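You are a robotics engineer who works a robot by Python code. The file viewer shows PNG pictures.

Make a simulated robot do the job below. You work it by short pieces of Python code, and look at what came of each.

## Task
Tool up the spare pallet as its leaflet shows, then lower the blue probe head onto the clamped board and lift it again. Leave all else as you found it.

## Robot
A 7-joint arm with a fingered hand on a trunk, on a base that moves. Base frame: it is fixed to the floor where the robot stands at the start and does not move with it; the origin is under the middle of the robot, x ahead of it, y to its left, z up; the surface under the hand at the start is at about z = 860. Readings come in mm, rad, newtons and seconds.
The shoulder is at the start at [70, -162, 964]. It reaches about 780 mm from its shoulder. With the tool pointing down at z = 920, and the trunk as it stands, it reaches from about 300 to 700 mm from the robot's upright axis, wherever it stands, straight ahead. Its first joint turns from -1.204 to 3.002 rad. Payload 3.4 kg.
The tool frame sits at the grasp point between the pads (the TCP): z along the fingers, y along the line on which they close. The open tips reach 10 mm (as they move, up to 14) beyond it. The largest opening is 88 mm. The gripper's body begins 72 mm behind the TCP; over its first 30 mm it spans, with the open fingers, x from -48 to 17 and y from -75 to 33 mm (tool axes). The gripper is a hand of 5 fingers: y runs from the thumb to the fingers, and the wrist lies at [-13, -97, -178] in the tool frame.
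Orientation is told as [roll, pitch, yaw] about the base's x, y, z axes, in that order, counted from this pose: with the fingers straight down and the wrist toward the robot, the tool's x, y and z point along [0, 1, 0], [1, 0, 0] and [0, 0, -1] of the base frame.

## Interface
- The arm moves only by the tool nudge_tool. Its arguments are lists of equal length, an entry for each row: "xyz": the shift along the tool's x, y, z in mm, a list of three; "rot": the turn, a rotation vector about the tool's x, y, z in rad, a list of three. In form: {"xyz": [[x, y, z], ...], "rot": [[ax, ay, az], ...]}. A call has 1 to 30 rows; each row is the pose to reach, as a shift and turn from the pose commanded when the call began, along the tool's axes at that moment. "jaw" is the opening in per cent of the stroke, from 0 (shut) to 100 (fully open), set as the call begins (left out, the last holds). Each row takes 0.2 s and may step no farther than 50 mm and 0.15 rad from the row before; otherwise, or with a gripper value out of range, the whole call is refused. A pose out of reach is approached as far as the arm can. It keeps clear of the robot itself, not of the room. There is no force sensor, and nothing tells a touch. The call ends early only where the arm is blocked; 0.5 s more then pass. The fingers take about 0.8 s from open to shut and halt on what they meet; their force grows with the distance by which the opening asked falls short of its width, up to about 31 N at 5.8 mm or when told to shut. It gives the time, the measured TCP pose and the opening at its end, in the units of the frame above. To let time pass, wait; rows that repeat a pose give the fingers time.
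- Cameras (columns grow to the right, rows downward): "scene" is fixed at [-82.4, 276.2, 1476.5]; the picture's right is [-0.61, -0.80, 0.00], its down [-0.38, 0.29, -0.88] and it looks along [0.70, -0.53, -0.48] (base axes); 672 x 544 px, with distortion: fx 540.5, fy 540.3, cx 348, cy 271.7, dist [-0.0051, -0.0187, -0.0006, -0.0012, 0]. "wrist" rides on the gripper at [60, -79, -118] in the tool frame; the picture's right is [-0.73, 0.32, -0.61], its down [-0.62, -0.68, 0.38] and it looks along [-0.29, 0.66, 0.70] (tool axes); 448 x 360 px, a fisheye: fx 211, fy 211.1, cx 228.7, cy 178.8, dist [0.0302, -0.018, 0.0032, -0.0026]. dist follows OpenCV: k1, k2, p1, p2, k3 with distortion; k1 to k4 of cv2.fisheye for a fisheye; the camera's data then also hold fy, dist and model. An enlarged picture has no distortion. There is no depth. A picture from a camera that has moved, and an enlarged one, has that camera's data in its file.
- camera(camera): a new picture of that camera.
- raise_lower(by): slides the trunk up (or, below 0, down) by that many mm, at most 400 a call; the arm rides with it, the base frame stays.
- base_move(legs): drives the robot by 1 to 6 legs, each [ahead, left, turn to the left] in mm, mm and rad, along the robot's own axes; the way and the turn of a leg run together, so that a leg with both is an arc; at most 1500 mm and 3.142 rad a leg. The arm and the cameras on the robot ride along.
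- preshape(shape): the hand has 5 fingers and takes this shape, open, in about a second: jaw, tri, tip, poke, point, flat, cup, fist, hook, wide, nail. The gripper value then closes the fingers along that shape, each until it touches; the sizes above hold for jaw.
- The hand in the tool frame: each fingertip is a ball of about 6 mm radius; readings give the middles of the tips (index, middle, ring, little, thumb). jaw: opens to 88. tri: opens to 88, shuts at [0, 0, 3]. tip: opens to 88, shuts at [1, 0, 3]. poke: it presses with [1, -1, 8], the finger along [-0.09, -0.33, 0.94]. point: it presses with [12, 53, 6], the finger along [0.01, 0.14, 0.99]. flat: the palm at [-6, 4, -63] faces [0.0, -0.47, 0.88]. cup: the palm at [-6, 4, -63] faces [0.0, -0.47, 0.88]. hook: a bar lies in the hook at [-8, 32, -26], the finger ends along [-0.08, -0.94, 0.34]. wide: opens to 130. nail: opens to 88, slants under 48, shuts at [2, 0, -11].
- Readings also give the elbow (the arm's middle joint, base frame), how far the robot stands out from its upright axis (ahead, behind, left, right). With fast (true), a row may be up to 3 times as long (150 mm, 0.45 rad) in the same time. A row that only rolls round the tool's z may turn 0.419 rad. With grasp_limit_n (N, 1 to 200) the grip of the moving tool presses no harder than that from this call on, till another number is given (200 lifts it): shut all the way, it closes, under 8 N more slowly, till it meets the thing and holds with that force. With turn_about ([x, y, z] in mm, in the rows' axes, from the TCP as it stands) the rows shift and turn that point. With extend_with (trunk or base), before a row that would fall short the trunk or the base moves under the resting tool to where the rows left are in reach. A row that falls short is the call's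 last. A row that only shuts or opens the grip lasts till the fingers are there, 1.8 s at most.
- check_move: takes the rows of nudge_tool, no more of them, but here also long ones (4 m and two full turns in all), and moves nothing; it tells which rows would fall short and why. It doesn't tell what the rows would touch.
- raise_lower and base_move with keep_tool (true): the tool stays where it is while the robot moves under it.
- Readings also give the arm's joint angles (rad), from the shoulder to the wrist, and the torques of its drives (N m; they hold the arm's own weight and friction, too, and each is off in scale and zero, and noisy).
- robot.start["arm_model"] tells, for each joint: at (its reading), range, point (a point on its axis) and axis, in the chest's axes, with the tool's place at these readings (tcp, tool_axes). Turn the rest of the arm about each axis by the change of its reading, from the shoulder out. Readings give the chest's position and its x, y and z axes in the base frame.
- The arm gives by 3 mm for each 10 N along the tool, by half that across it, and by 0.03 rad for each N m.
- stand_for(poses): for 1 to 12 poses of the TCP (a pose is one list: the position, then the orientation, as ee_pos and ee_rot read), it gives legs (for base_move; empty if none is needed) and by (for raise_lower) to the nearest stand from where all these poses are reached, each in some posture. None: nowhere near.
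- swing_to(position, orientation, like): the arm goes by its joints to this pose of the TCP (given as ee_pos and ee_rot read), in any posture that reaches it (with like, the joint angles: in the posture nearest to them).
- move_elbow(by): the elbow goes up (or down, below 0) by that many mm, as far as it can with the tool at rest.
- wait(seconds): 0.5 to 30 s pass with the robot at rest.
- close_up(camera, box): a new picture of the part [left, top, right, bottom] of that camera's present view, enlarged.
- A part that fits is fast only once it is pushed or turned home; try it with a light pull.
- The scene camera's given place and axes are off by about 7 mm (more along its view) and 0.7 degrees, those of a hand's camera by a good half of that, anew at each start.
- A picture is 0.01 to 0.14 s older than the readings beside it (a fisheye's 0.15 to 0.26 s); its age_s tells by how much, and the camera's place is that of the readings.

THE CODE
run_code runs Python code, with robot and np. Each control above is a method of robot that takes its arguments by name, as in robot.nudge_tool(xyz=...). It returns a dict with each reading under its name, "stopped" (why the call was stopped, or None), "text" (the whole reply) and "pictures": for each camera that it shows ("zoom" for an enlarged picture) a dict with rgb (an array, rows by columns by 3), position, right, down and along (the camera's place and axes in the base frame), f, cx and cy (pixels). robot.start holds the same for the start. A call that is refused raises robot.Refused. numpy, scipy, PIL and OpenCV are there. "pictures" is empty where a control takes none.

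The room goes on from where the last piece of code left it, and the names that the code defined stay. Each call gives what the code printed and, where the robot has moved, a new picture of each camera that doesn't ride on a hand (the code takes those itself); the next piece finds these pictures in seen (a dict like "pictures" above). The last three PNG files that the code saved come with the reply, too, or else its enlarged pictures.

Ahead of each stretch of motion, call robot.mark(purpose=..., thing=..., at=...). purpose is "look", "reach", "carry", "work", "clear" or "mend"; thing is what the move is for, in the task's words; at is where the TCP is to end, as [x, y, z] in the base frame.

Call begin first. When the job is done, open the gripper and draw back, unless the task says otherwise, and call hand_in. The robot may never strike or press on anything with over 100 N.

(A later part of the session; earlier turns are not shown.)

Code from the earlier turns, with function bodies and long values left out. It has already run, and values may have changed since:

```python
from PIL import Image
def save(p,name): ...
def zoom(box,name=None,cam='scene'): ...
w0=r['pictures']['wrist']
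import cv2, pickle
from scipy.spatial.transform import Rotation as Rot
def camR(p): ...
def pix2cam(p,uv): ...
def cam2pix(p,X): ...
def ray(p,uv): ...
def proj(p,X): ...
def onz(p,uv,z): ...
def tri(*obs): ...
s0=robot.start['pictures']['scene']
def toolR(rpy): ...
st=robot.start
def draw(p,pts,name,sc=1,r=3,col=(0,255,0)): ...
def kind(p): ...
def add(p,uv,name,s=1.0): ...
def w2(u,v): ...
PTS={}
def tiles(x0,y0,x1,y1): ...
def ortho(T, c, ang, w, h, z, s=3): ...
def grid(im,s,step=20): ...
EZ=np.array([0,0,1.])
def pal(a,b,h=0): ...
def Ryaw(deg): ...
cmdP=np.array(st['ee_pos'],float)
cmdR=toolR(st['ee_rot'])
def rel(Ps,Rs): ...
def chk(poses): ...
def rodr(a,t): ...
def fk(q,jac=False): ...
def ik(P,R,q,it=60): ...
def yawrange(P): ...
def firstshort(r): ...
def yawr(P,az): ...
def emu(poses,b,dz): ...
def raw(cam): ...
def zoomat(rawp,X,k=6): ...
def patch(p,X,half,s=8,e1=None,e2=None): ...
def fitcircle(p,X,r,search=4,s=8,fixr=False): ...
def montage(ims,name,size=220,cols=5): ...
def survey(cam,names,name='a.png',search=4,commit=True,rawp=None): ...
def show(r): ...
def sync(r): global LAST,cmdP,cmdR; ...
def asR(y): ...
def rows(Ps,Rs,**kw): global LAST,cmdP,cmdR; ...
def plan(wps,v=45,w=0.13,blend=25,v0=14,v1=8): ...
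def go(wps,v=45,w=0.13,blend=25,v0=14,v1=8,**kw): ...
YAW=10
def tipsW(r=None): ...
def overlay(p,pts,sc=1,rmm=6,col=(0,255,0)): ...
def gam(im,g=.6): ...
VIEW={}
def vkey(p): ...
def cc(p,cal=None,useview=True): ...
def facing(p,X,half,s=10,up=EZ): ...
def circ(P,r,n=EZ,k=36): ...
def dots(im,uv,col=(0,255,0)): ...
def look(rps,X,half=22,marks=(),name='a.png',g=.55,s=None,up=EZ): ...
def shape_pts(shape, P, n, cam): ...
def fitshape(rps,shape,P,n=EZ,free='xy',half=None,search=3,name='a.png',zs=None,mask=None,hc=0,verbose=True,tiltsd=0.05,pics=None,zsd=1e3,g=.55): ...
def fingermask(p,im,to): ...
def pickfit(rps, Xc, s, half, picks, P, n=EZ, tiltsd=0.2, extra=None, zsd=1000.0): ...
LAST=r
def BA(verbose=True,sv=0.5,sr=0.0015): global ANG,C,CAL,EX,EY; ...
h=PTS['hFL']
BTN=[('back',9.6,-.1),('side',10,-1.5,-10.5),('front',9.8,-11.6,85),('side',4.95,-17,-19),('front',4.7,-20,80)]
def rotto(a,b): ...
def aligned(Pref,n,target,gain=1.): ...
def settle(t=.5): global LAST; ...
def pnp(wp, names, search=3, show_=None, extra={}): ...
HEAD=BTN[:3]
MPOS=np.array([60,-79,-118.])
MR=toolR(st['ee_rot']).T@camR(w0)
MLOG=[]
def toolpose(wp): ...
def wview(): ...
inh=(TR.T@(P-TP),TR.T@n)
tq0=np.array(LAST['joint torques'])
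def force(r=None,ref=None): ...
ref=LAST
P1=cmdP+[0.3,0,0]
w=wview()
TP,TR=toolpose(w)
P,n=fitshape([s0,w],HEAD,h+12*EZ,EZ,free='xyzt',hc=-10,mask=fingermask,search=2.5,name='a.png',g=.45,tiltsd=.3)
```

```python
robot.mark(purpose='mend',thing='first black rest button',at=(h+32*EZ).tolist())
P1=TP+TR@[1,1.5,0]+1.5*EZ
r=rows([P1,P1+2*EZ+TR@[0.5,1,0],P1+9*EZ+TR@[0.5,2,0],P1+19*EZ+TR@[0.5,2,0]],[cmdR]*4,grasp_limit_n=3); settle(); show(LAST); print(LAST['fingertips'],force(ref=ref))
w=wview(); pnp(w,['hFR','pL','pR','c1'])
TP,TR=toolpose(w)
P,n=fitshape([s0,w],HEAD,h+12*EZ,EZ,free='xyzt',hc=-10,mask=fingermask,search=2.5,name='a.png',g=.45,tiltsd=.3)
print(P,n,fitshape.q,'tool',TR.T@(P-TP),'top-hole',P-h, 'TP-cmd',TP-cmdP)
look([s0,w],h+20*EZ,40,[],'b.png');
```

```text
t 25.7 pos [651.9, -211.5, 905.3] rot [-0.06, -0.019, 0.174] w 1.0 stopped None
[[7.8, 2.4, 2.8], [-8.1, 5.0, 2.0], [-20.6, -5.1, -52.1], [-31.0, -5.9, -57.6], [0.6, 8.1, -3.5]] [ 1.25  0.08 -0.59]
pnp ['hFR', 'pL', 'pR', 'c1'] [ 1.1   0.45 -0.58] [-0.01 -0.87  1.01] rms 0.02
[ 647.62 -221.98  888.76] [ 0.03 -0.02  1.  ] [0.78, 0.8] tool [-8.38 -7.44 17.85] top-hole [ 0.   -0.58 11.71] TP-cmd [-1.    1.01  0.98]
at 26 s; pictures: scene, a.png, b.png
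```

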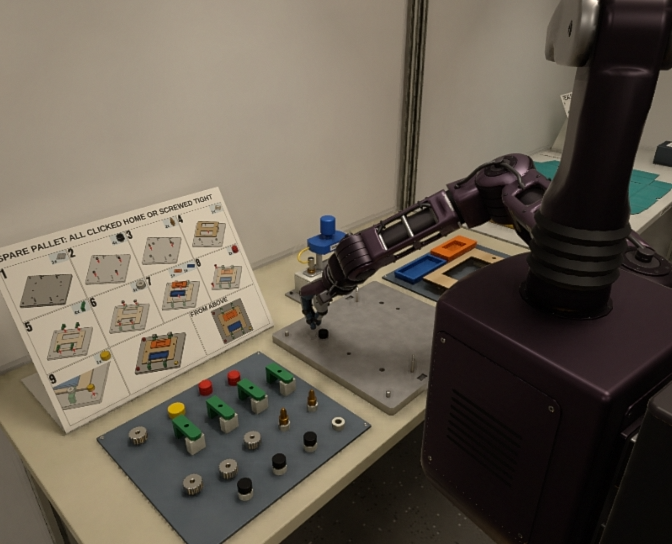

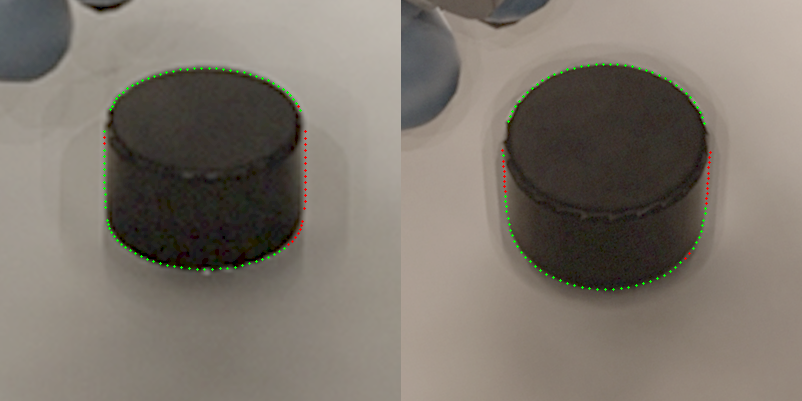

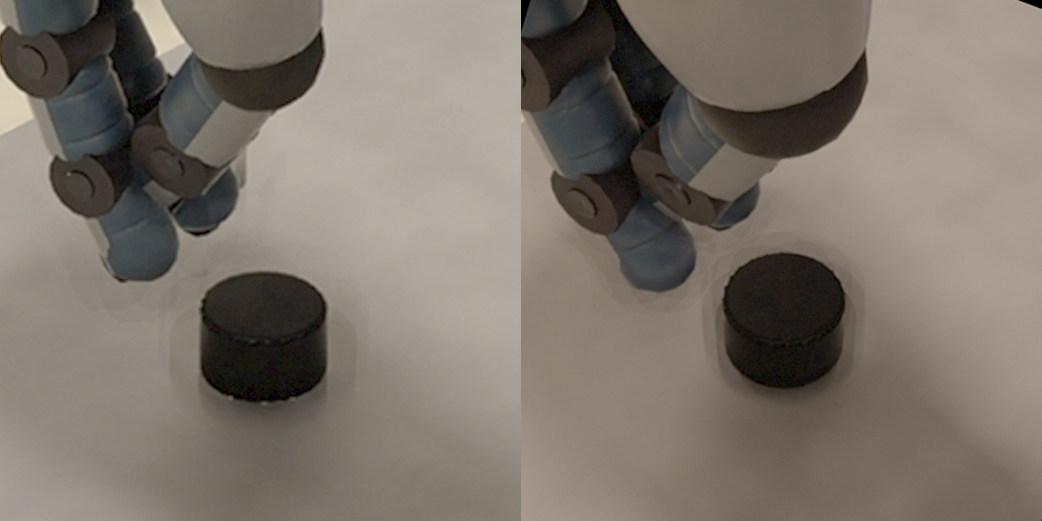

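```python
def btnh(hh,shape=None,rps=None,name=None,hc=-6,top=12,free='xyz',zsd=1e3):
    # height of a seated round part's top over its hole, with x,y held on the hole
    P,n=fitshape([s0],shape or HEAD,hh+top*EZ,EZ,free='xy',hc=hc,mask=fingermask,search=2,name=name,g=.45)
    o=cc(s0)['position'];d=P-o; t=((hh-o)[:2]@d[:2])/(d[:2]@d[:2]); Q=o+t*d
    return round(float(Q[2]-hh[2]),2), np.round((Q-hh)[:2],2), fitshape.q
print(btnh(h)); before=look([s0],h+6*EZ,16,[],None,g=.45)
r=robot.preshape(shape='poke'); LAST=r; show(r); print(r['fingertips'])
robot.mark(purpose='work',thing='first black rest button',at=(h+20*EZ).tolist())
Rn=Ryaw(YAW); tip=np.array(r['fingertips'][0]); print(tip)
Pt=h+(11.7+6)*EZ-Rn@tip+[0.8,-0.5,-0.8]
r=go([(Pt+3*EZ,Rn)],v=8,v0=6,v1=4); settle(); ref=LAST; print(LAST['fingertips'])
w=wview(); look([s0,w],h+20*EZ,40,[circ(h+12*EZ,2)],'b.png');
```

```text
(11.76, array([-0.36, -0.52]), [0.63])
t 27.3 pos [651.8, -211.6, 905.2] rot [-0.06, -0.019, 0.174] w 0.1 stopped None
[[1.0, 3.8, 3.1], [-8.2, -2.2, -38.4], [-21.6, -6.1, -41.8], [-32.0, -6.7, -46.5], [10.0, 0.9, -30.7]]
[1.  3.8 3.1]
t 28.3 pos [644.2, -224.0, 900.6] rot [0.0, -0.004, 0.177] w 0.1 stopped None
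[[2.0, 1.3, 3.0], [-8.1, -2.9, -39.8], [-20.7, -5.4, -46.7], [-31.9, -8.0, -51.0], [4.9, -2.2, -33.6]]
at 29 s; pictures: scene, b.png
```

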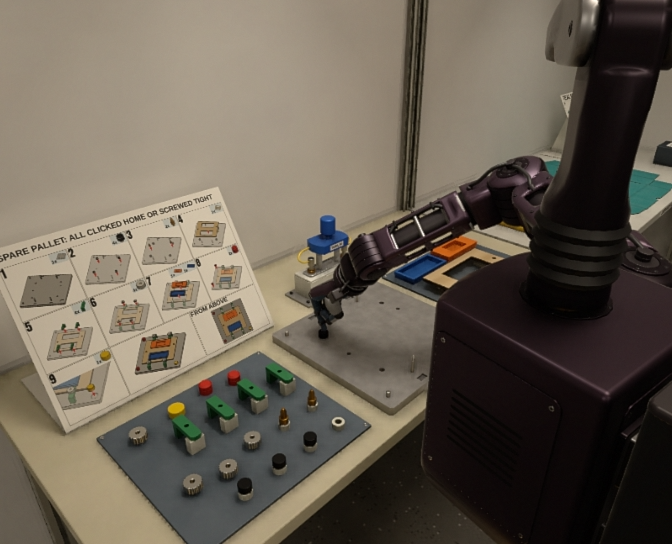

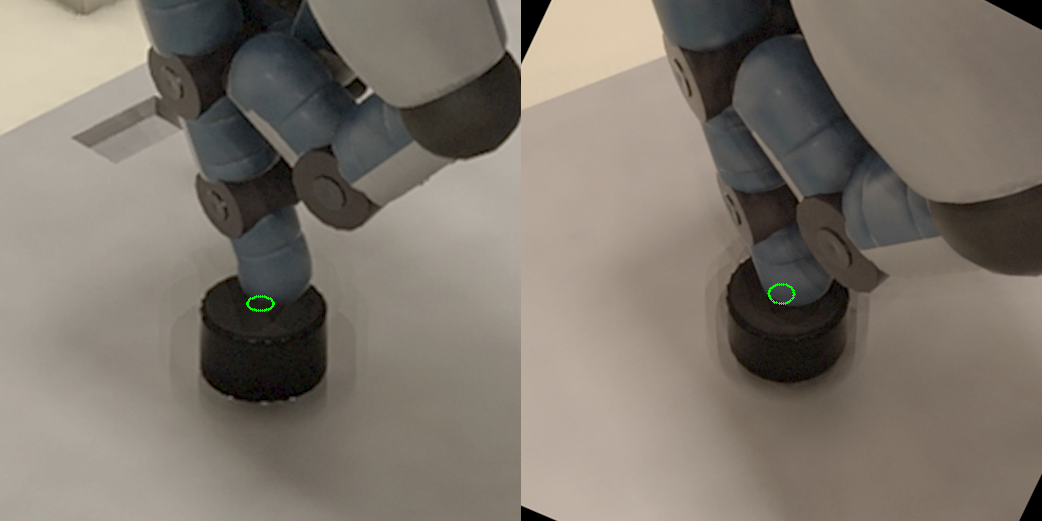

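```python
P1=cmdP+[2.3,0.3,0]
r=rows([P1-2*EZ,P1-5*EZ,P1-8*EZ,P1-11*EZ],[cmdR]*4); settle(); show(LAST); print(LAST['fingertips'],force(ref=ref),np.array(LAST['ee_pos'])-cmdP)
w=wview(); print(btnh(h))
after=look([s0],h+6*EZ,16,[],None,g=.45); Image.fromarray(np.hstack([before,after])).save('a.png')
look([s0,w],h+20*EZ,40,[circ(h+12*EZ,2)],'b.png');
```

```text
t 30.5 pos [646.9, -222.9, 897.5] rot [0.001, -0.013, 0.172] w 0.1 stopped None
[[2.0, -0.7, 1.5], [-8.1, -2.9, -39.8], [-20.7, -5.4, -46.7], [-31.9, -8.0, -51.0], [5.5, -1.9, -35.2]] [ -1.86   2.17 -12.21] [-0.24  0.34  8.45]
(11.68, array([-0.12, -0.18]), [0.5])
at 31 s; pictures: scene, a.png, b.png
```

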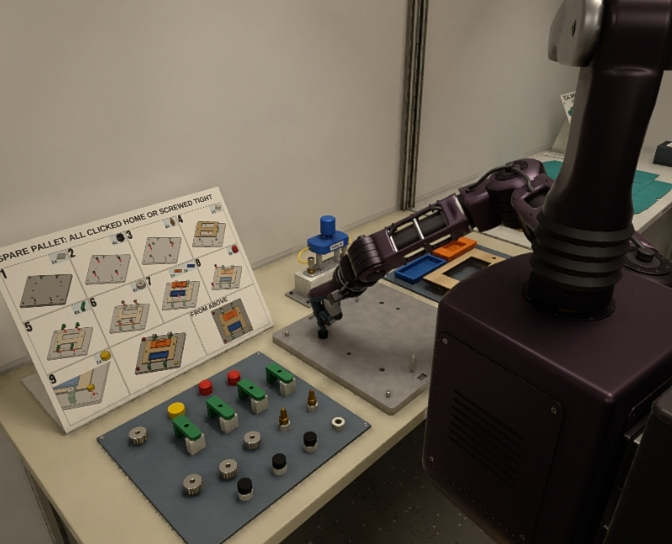

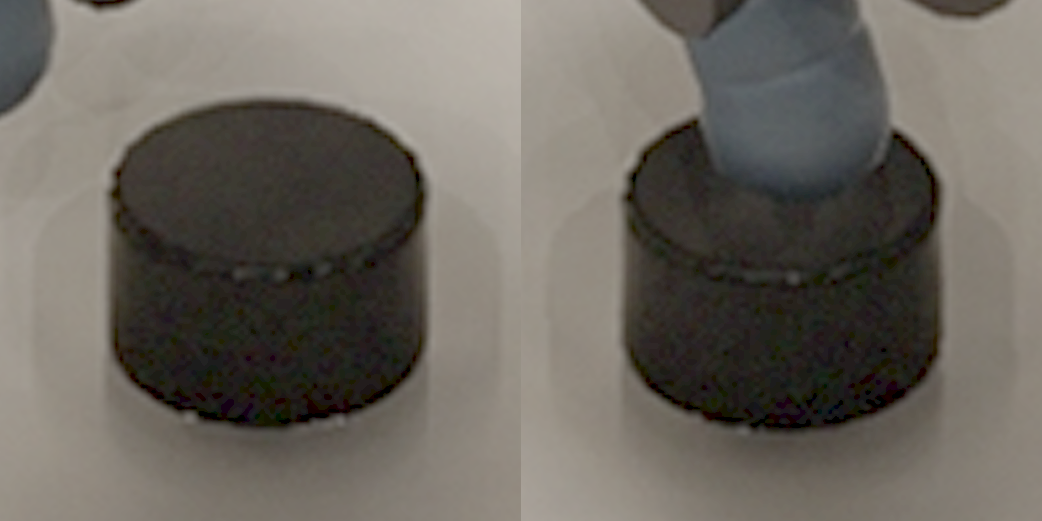

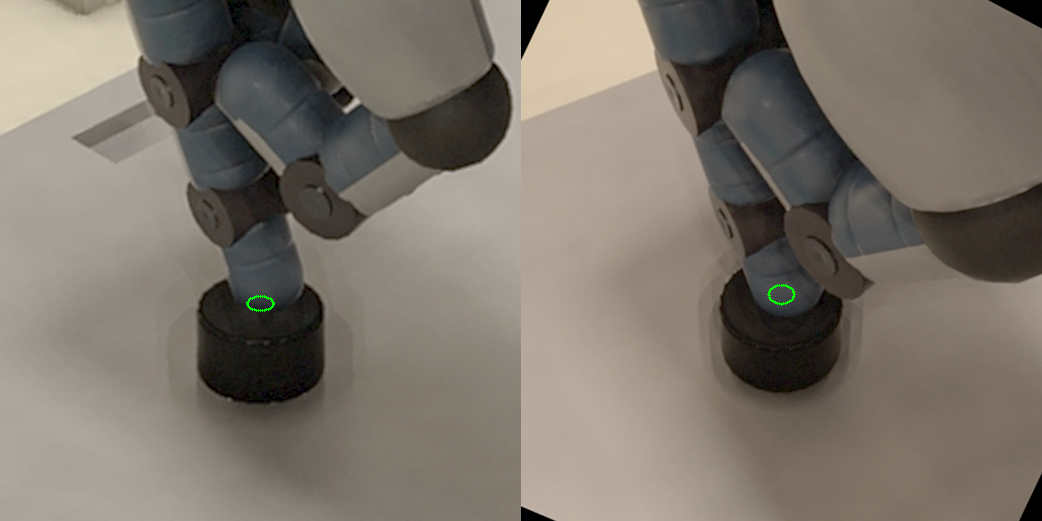

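```python
r=rows([P1-15*EZ,P1-19*EZ],[cmdR]*2); settle(); show(LAST); print(LAST['fingertips'],force(ref=ref),np.array(LAST['ee_pos'])-cmdP)
print(btnh(h)); after2=look([s0],h+6*EZ,16,[],None,g=.45)
r=rows([P1-10*EZ,P1,P1+8*EZ],[cmdR]*3); settle(); show(LAST); print(LAST['fingertips'])
print(btnh(h)); after3=look([s0],h+6*EZ,16,[],None,g=.45)
Image.fromarray(np.hstack([before,after2,after3])).save('a.png')
```

```text
t 31.9 pos [647.3, -222.8, 896.4] rot [0.002, -0.02, 0.172] w 0.1 stopped None
[[1.7, -1.1, 1.9], [-8.1, -2.9, -39.8], [-20.7, -5.4, -46.7], [-31.9, -8.0, -51.0], [5.6, -1.8, -34.8]] [ -4.88   3.75 -24.84] [ 0.16  0.44 15.35]
(11.68, array([-0.05, -0.07]), [0.47])
t 33.5 pos [645.5, -223.6, 908.4] rot [-0.002, 0.0, 0.172] w 0.1 stopped None
[[1.5, -1.1, 1.9], [-8.1, -2.9, -39.8], [-20.7, -5.4, -46.7], [-31.9, -8.0, -51.0], [4.6, -2.9, -34.7]]
(11.74, array([0.36, 0.53]), [0.61])
at 33 s; pictures: scene, a.png
```

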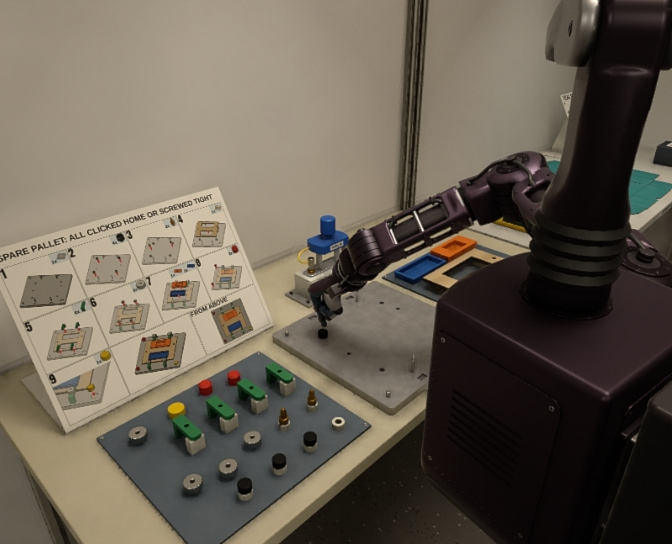

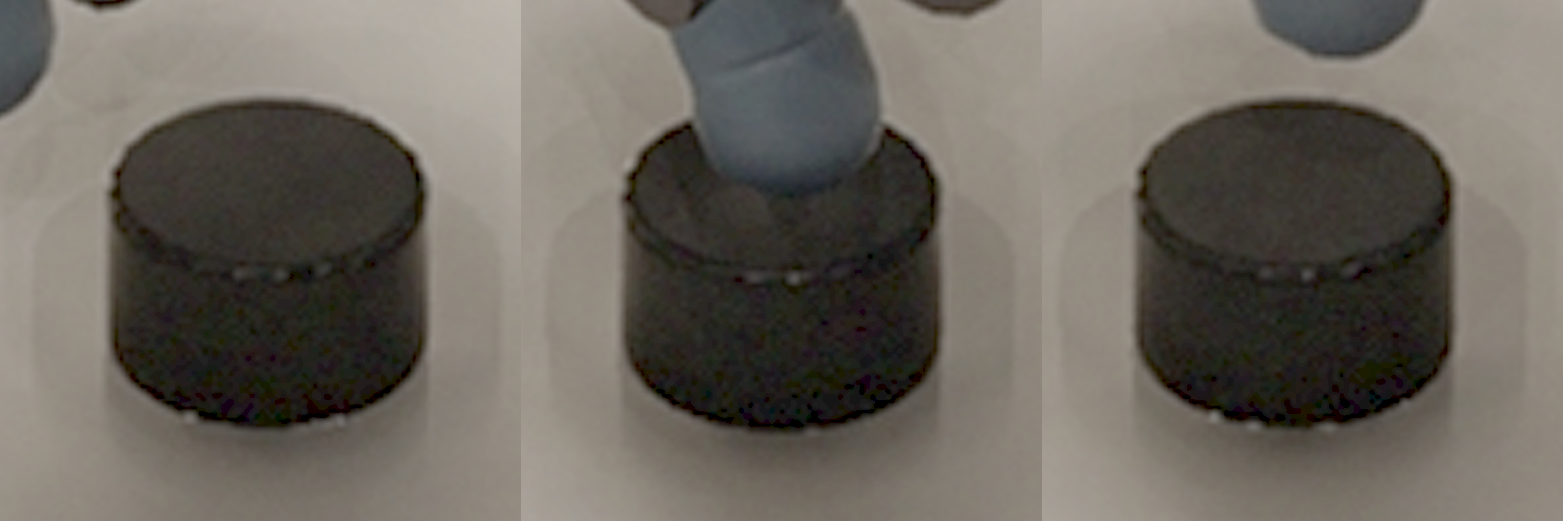

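```python
robot.mark(purpose='work',thing='first black rest button',at=(h+9*EZ).tolist())
r=robot.preshape(shape='tri'); LAST=r; show(r); print(r['fingertips'])
Pg=h+9.5*EZ+[0.8,-0.5,-0.6]+Ryaw(YAW)@[0,0.5,0]
r=rows([cmdP+(Pg-cmdP)*[.5,.5,0],cmdP+(Pg-cmdP)*[1,1,0.1],cmdP+(Pg-cmdP)*[1,1,0.3],cmdP+(Pg-cmdP)*[1,1,0.7],Pg],[cmdR]*5,jaw=38); settle(); show(LAST); print(LAST['fingertips'])
w=wview(); look([s0,w],h+12*EZ,35,[],'a.png');
```

```text
t 34.4 pos [645.5, -223.5, 908.2] rot [-0.002, 0.0, 0.172] w 80.7 stopped None
[[5.8, 44.5, 4.3], [-6.8, 43.8, 3.5], [-20.7, -5.4, -46.7], [-30.9, -7.5, -51.8], [0.3, -46.7, 2.4]]
t 36.8 pos [647.1, -220.1, 886.2] rot [-0.002, 0.0, 0.172] w 33.5 stopped None
[[6.9, 23.2, 2.9], [-6.8, 22.0, 2.4], [-20.7, -5.4, -46.7], [-30.7, -7.2, -51.6], [0.0, -23.4, 2.9]]
at 37 s; pictures: scene, a.png
```

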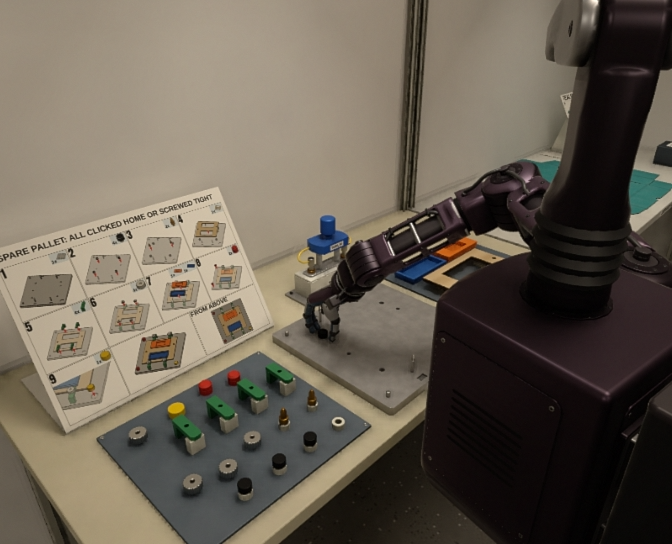

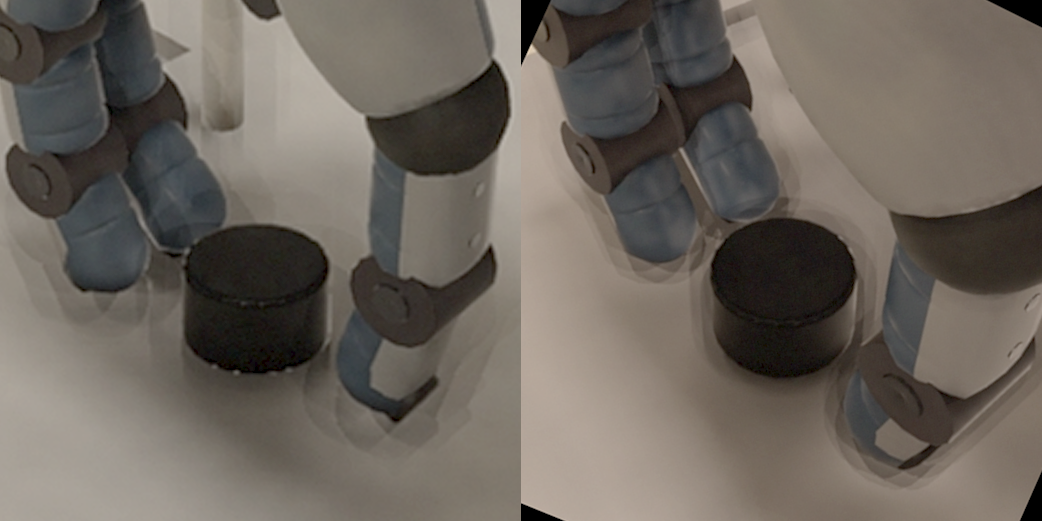

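```python
r=rows([cmdP+0.6*EZ],[cmdR],jaw=0,grasp_limit_n=8); settle(1.0); show(LAST); print(LAST['fingertips']); ref=LAST
print(btnh(h))
r=rows([cmdP+2*EZ,cmdP+4*EZ],[cmdR]*2); settle(); show(LAST); print(LAST['fingertips'],force(ref=ref),np.array(LAST['ee_pos'])-cmdP)
print(btnh(h,top=13))
w=wview(); look([s0,w],h+12*EZ,25,[circ(h+11.7*EZ,9.6),circ(h,9.8)],'a.png');
```

```text
t 38.6 pos [647.7, -219.9, 886.5] rot [-0.002, 0.0, 0.172] w 12.3 stopped None
[[7.6, 11.2, 4.0], [-7.3, 11.3, 2.7], [-19.7, -6.2, -51.3], [-29.8, -7.2, -56.0], [0.0, -14.4, 3.2]]
(11.79, array([-0.22, -0.32]), [0.39])
t 40.1 pos [648.1, -220.3, 890.5] rot [-0.002, 0.0, 0.172] w 12.4 stopped None
[[7.6, 11.2, 4.0], [-7.5, 11.2, 2.9], [-21.0, -3.6, -55.6], [-31.1, -5.6, -58.8], [0.0, -14.4, 3.2]] [ 0.52 -0.08 -0.17] [-0.8   1.51 -0.05]
(15.93, array([-0.75, -1.1 ]), [0.37])
at 40 s; pictures: scene, a.png
```

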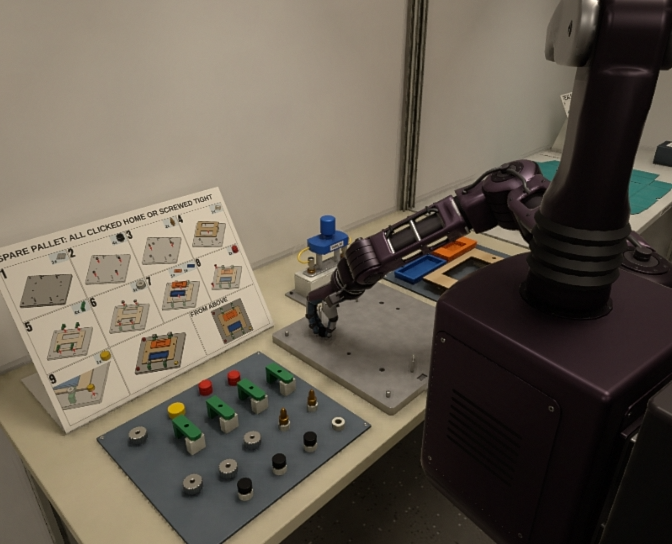

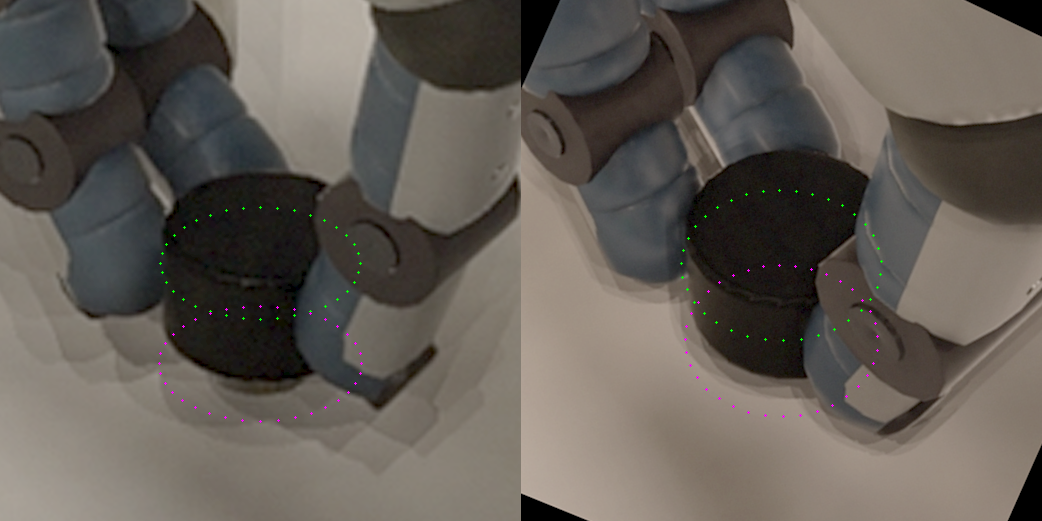

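```python
def big(box,cam='scene',out=1000):
    p=zoom(box,None,cam); return p
def crop(box,sc=3):
    cx,cy=(box[0]+box[2])/2,(box[1]+box[3])/2
    l=int(min(max(cx-56,0),560));t=int(min(max(cy-45,0),454))
    ps=[zoom([l,t,l+112,t+90]) for _ in range(1)];p=ps[0]
    o,d=ray(s0,[box[:2],box[2:]]);uv=proj(p,o+900*d).astype(int)
    im=p['rgb'][max(uv[0,1],0):uv[1,1],max(uv[0,0],0):uv[1,0]]
    return cv2.resize(gam(im,.7),None,fx=sc,fy=sc,interpolation=cv2.INTER_CUBIC)
Image.fromarray(crop([80,226,140,290],3)).save('a.png')
Image.fromarray(crop([138,218,190,270],3)).save('b.png')
Image.fromarray(crop([103,278,155,340],3)).save('c.png')
```

```text
at 40 s; pictures: a.png, b.png, c.png
```

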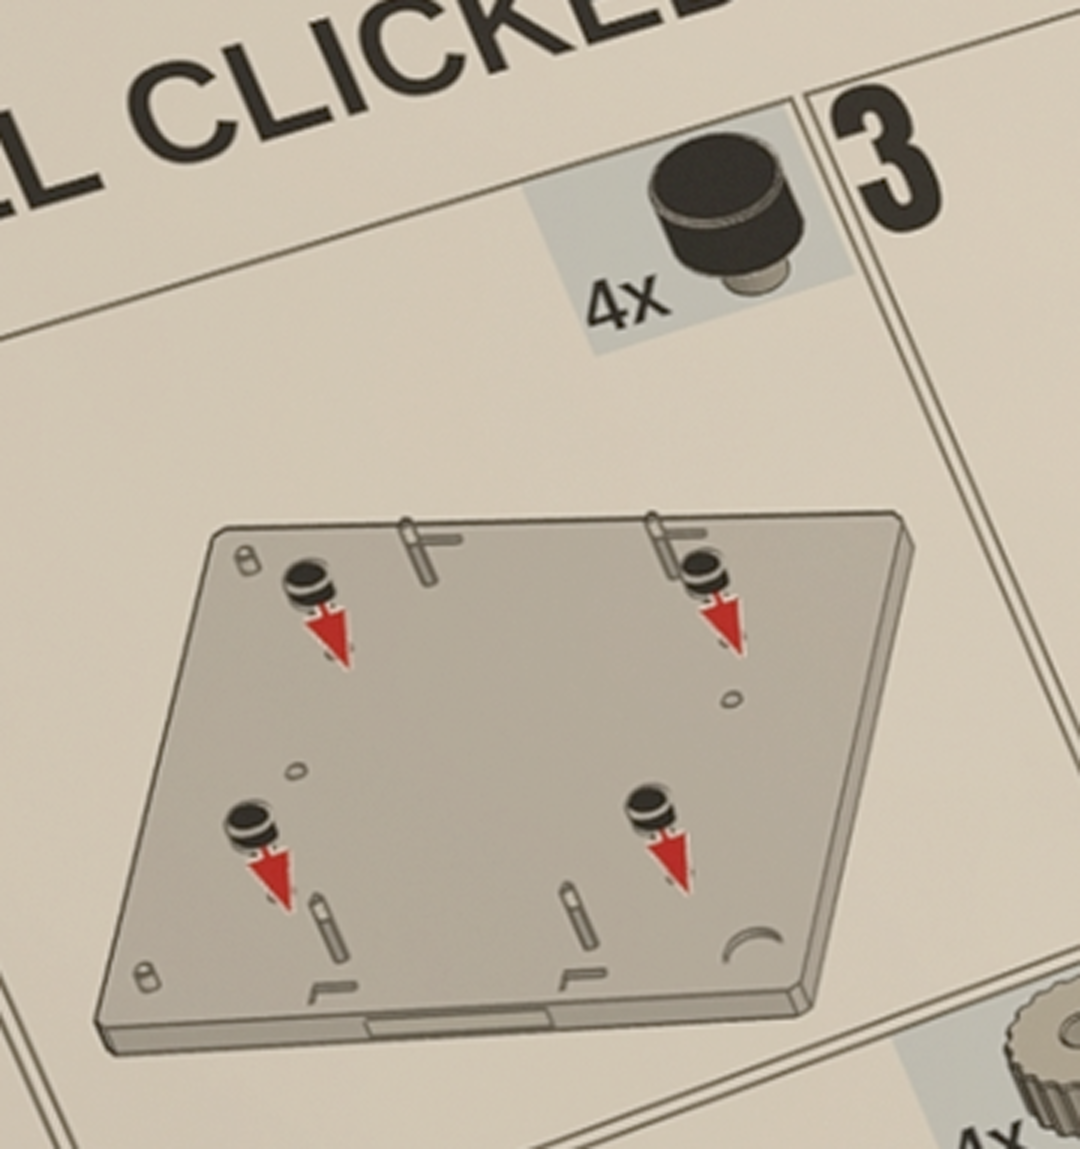

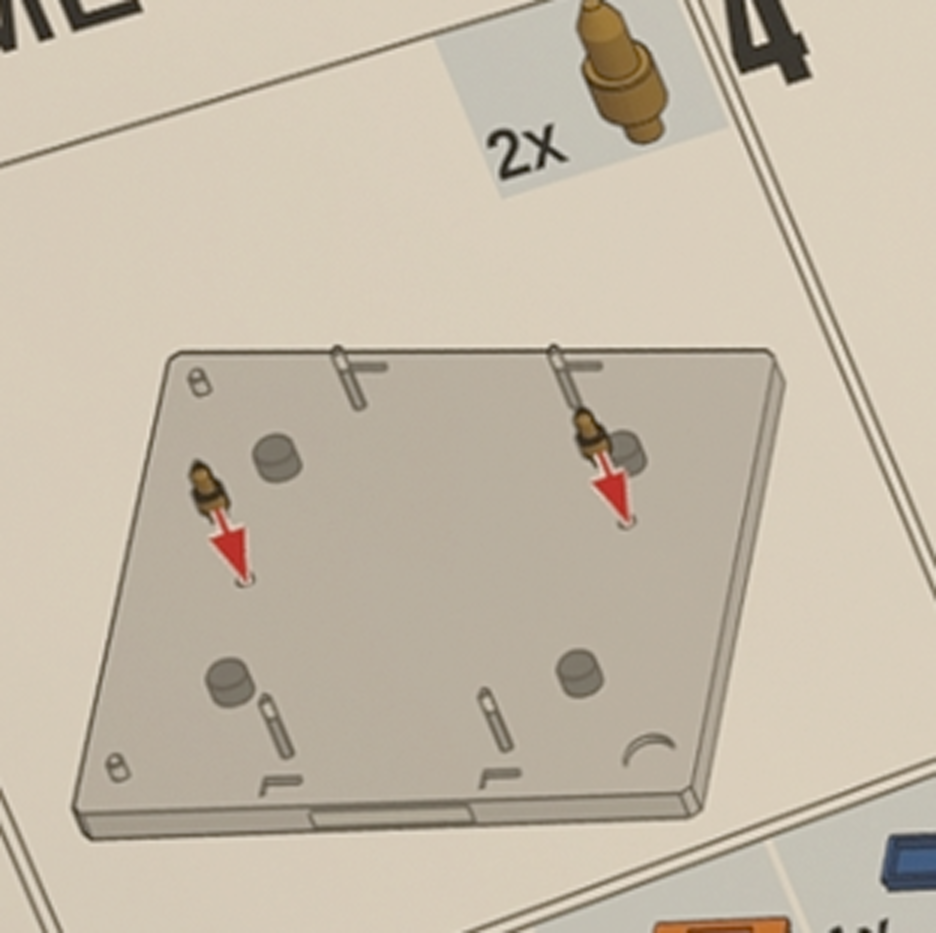

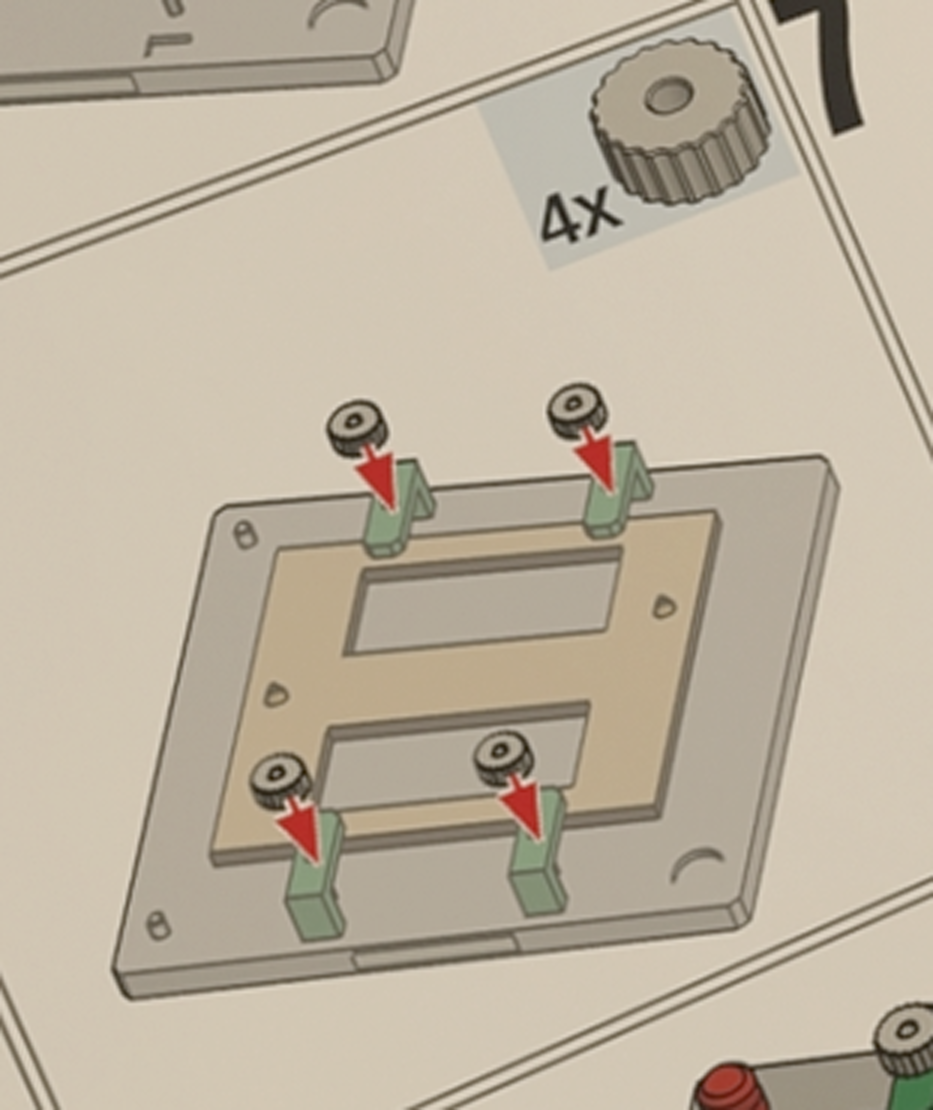

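```python
robot.mark(purpose='carry',thing='first black rest button',at=(cmdP-4*EZ).tolist())
r=rows([cmdP-2*EZ,cmdP-4*EZ],[cmdR]*2)
robot.mark(purpose='clear',thing='first black rest button',at=(cmdP+50*EZ).tolist())
r=rows([cmdP],[cmdR],jaw=40); show(r)
B=PTS['b2']; print(B,PTS['b1'],PTS['m1'])
OFF=np.array([0.9,-0.6,-0.5])   # command minus measured pose
Pg=B-2*EZ+OFF+Ryaw(YAW)@[0,1,0]
robot.mark(purpose='reach',thing='second black rest button',at=Pg.tolist())
P0=cmdP.copy()
r=go([([P0[0],P0[1],938],YAW),([Pg[0],Pg[1],938],YAW),(Pg,YAW)],blend=28); settle()
print(btnh(PTS['hFL']))
w=wview(); pnp(w,['c1','c2','c3','c4','hNL'],show_='c.png'); TP,TR=toolpose(w)
BTN_COL=[('back',9.6,-.1),('side',10,-1.5,-21),('front',10,-11.2),('front',10,-22)]
P,n=fitshape([s0,w],BTN_COL,B,free='xyz',hc=-11,mask=fingermask,search=2.5,name='a.png',g=.5)
print(P,P-B,fitshape.q,'tool',TR.T@(P-TP),'TP-cmd',TP-cmdP,LAST['fingertips'])
```

```text
t 42.2 pos [647.8, -222.2, 888.0] rot [-0.002, 0.0, 0.172] w 34.9 stopped None
[430.88 -47.69 889.28] [ 440.61 -106.91  889.28] [ 418.53 -144.    867.39]
t 44.7 pos [432.8, -46.6, 885.0] rot [-0.002, 0.0, 0.172] w 34.3 stopped None
(11.96, array([-0.24, -0.35]), [0.7])
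pnp ['c2', 'c3', 'c4', 'hNL'] [-0.31 -0.82  0.41] [-0.65 -0.04 -1.39] rms 0.02
[430.72 -47.67 889.53] [-0.16  0.02  0.25] [0.68, 0.82] tool [ 1.12 -0.8  -3.28] TP-cmd [-1.06 -0.52 -0.53] [[7.4, 23.2, 4.8], [-8.0, 23.5, 3.2], [-19.6, -6.1, -45.2], [-29.4, -7.7, -53.0], [0.0, -23.8, 3.9]]
at 45 s; pictures: scene, c.png, a.png
```

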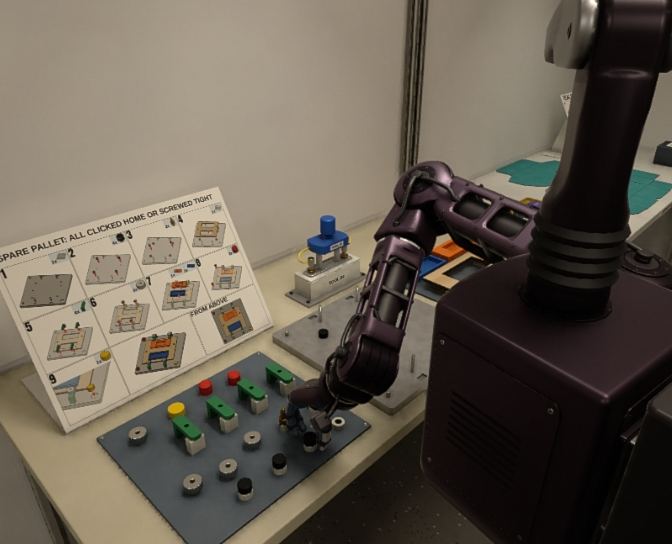

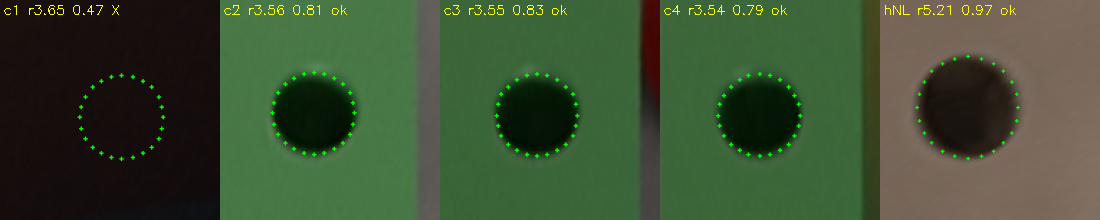

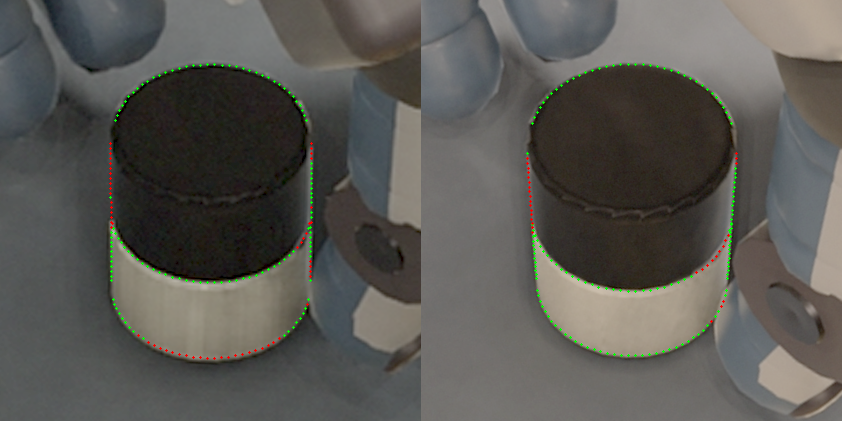

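```python
def grip(lim=10,dP=(0,0,0),t=.6):
    r=rows([cmdP+dP],[cmdR],jaw=0,grasp_limit_n=lim); settle(t); print('grip',LAST['width'],LAST['fingertips'])
grip(10,TR@[1.0,0,-1.0])
w=wview(); pnp(w,['c1','c2','c3','c4','hNL']); TP,TR=toolpose(w)
P,n=fitshape([s0,w],HEAD,B,free='xyzt',hc=-11,mask=fingermask,search=2.5,name='b.png',g=.5,zsd=.3,tiltsd=.1)
inh=(TR.T@(P-TP),TR.T@n); print(P-B,n,fitshape.q,inh,'TP-cmd',TP-cmdP)
h=PTS['hFR']; robot.mark(purpose='carry',thing='second black rest button',at=(h+9*EZ).tolist())
P0=cmdP.copy(); tgt=h+(20+3.5)*EZ-cmdR@inh[0]+OFF
r=go([([P0[0],P0[1],942],YAW),([tgt[0],tgt[1],942],YAW),(tgt,YAW)],v0=6,blend=28); settle(); print(LAST['fingertips'])
w=wview(); pnp(w,['hFR','pR','pL','hNR','hNL','tag','bdL'],show_='c.png',extra={'hFR':.45}); TP,TR=toolpose(w)
P,n=fitshape([s0,w],BTN,TP+TR@inh[0],TR@inh[1],free='xyzt',hc=-10,mask=fingermask,search=3,name='a.png',g=.45,tiltsd=.3)
print(P,n,fitshape.q,'tool',TR.T@(P-TP),'stem-hole',P-20*n-h, 'TP-cmd',TP-cmdP)
```

```text
grip 11.1 [[8.5, 11.4, 3.6], [-7.5, 11.9, 4.1], [-20.5, -6.0, -47.9], [-30.5, -7.1, -54.0], [0.5, -14.2, 2.7]]
pnp ['c2', 'c3', 'c4', 'hNL'] [ 0.57 -0.58 -0.69] [ 1.28  0.21 -1.02] rms 0.02
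[ 0.02 -0.64 -0.05] [-0.04 -0.02  1.  ] [0.48, 0.46] (array([-0.69, -0.97, -0.91]), array([-0.01, -0.04, -1.  ])) TP-cmd [-0.85 -0.35  0.54]
t 49.9 pos [676.3, -393.7, 898.2] rot [-0.002, 0.0, 0.172] w 12.6 stopped None
[[8.1, 10.3, 3.1], [-8.0, 12.3, 4.3], [-21.1, -4.2, -55.4], [-30.4, -5.6, -59.5], [2.2, -13.9, 1.8]]
pnp ['pR'] [ 2.07 -0.46  0.69] [-0.61 -1.18  0.25] rms 0.03
[ 678.79 -397.11  899.72] [ 0.05 -0.03  1.  ] [0.53, 0.53] tool [-2.72  0.92 -0.2 ] stem-hole [ 0.91 -1.37  2.69] TP-cmd [-1.17  0.38  0.37]
at 50 s; pictures: scene, b.png, c.png, a.png
```

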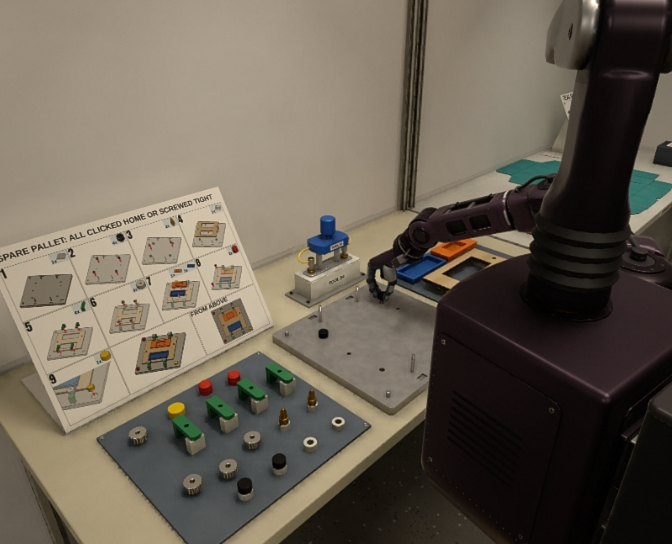

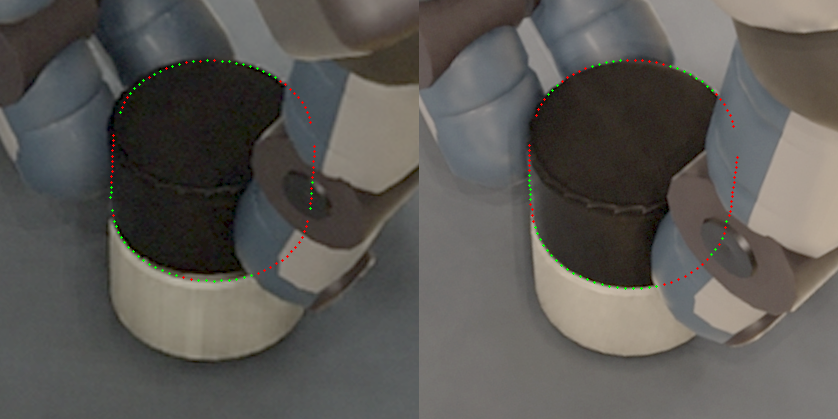

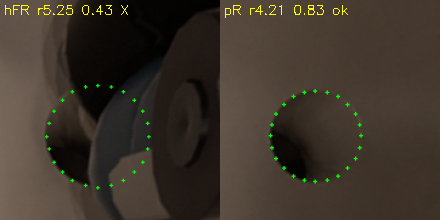

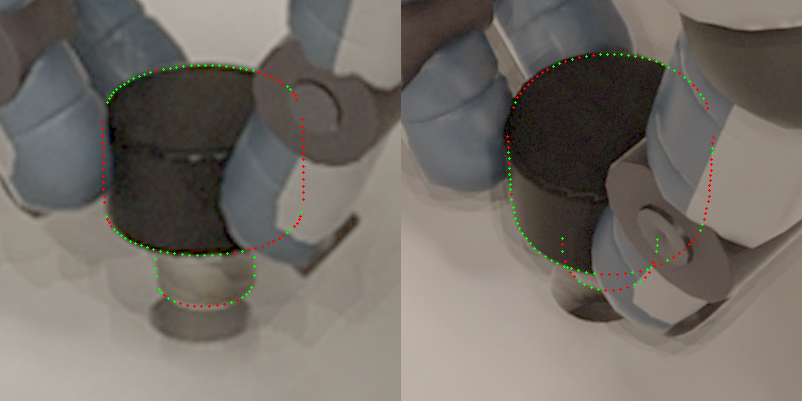

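```python
def dip(corr,d,step=2.5,Rn=None):
    Rn=cmdR if Rn is None else Rn
    P1=cmdP+np.array([corr[0],corr[1],0]); k=int(np.ceil(d/step))
    return rows([P1-0.3*EZ]+[P1-z*EZ for z in np.linspace(0,d,k+1)[1:]],[Rn]*(k+1))
ref=LAST
r=dip([-0.5,1.0],6.5); settle(); show(LAST); print(force(ref=ref))
w=wview(); pnp(w,['pR']); TP,TR=toolpose(w)
P,n=fitshape([s0,w],HEAD,TP+TR@[-2.7,.9,-.6],n,free='xyzt',hc=-10,mask=fingermask,search=3,name='a.png',g=.45,tiltsd=.3)
print(P,n,fitshape.q,'tool',TR.T@(P-TP),'stem-hole',P-20*n-h, 'TP-cmd',TP-cmdP)
```

```text
t 52.1 pos [676.2, -393.3, 895.9] rot [-0.002, -0.003, 0.174] w 12.4 stopped None
[ 0.03 -0.13 -3.84]
pnp ['pR'] [1.29 0.84 0.06] [ 0.58 -0.8   0.55] rms 0.03
[ 678.39 -396.4   897.78] [ 0.01 -0.    1.  ] [0.53, 0.5] tool [-3.05  0.35 -1.41] stem-hole [ 1.26 -1.09  0.73] TP-cmd [-0.56  0.52  3.72]
at 52 s; pictures: scene, a.png
```

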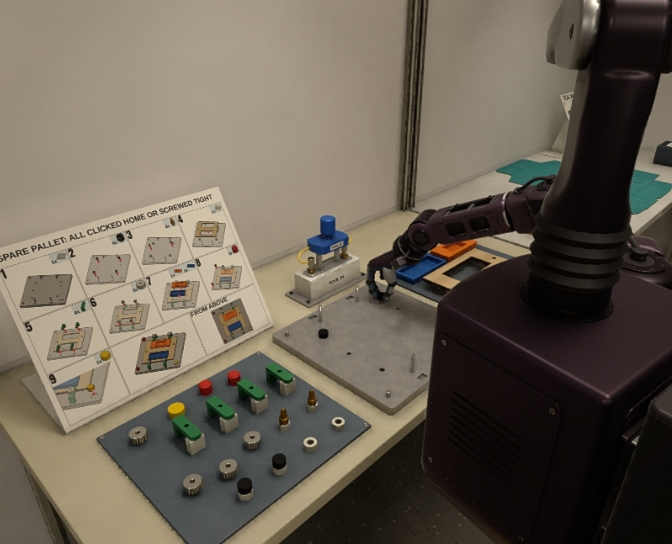

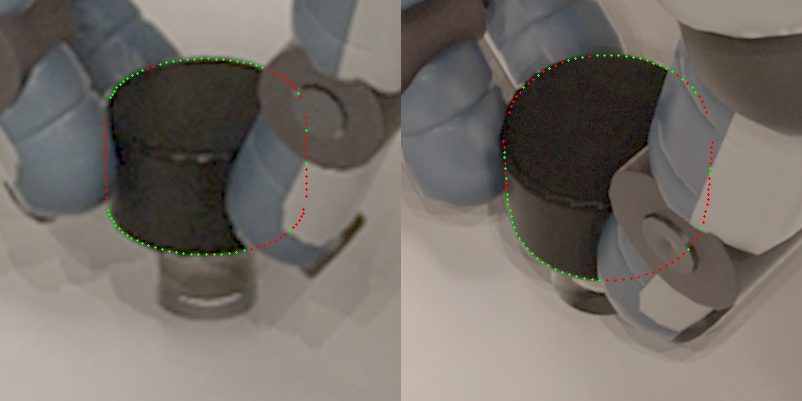

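```python
for rp in (s0,w):
    P1,n1=fitshape([rp],BTN if rp is s0 else HEAD,h+20*EZ+[1.8,-1.6,0],EZ,free='xyt',hc=-10,mask=fingermask,search=2,name='a.png' if rp is s0 else 'b.png',g=.45,tiltsd=.05)
    print(kind(rp),P1-20*n1-h,n1,fitshape.q)
look([s0,w],h+3*EZ,14,[circ(h,5.3)],'c.png',g=.5);
```

```text
scene [ 2.22 -2.04  0.  ] [0.01 0.   1.  ] [0.52]
wrist [ 2.38 -2.07  0.05] [-0.01  0.07  1.  ] [0.52]
at 52 s; pictures: a.png, b.png, c.png
```

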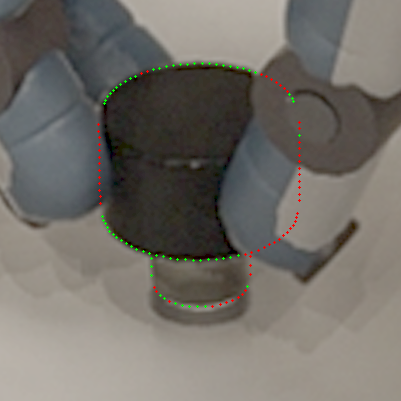

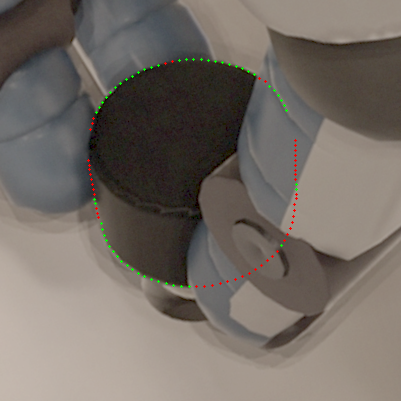

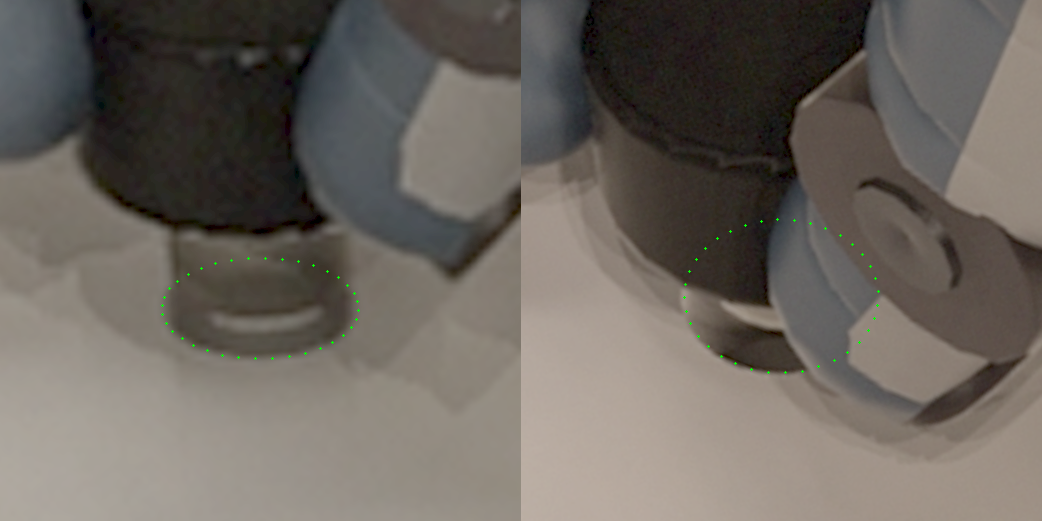

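```python
P1=cmdP.copy(); s_=np.array([-1.8,1.65,0])
r=rows([P1+3*EZ,P1+3*EZ+s_*.5,P1+2.6*EZ+s_,P1+1*EZ+s_,P1-1*EZ+s_],[cmdR]*5); settle(); show(LAST); print(force(ref=ref))
w=wview(); pnp(w,['pR']); TP,TR=toolpose(w)
P,n=fitshape([s0,w],HEAD,TP+TR@[-2.7,.9,-1],EZ,free='xyzt',hc=-10,mask=fingermask,search=3,name='a.png',g=.45,tiltsd=.3)
print(P,n,fitshape.q,'tool',TR.T@(P-TP),'stem-hole',P-20*n-h, 'TP-cmd',TP-cmdP)
```

```text
t 54.4 pos [675.8, -392.9, 893.8] rot [-0.002, -0.002, 0.174] w 12.7 stopped None
[ 0.53 -0.07 -0.91]
pnp ['pR'] [0.84 0.77 0.  ] [ 0.55 -0.59  0.47] rms 0.02
[ 677.44 -395.81  894.94] [ 0.04 -0.03  1.  ] [0.6, 0.56] tool [-3.    0.39 -1.16] stem-hole [-0.23 -0.05 -2.09] TP-cmd [ 0.25 -0.59  2.15]
at 54 s; pictures: scene, a.png
```

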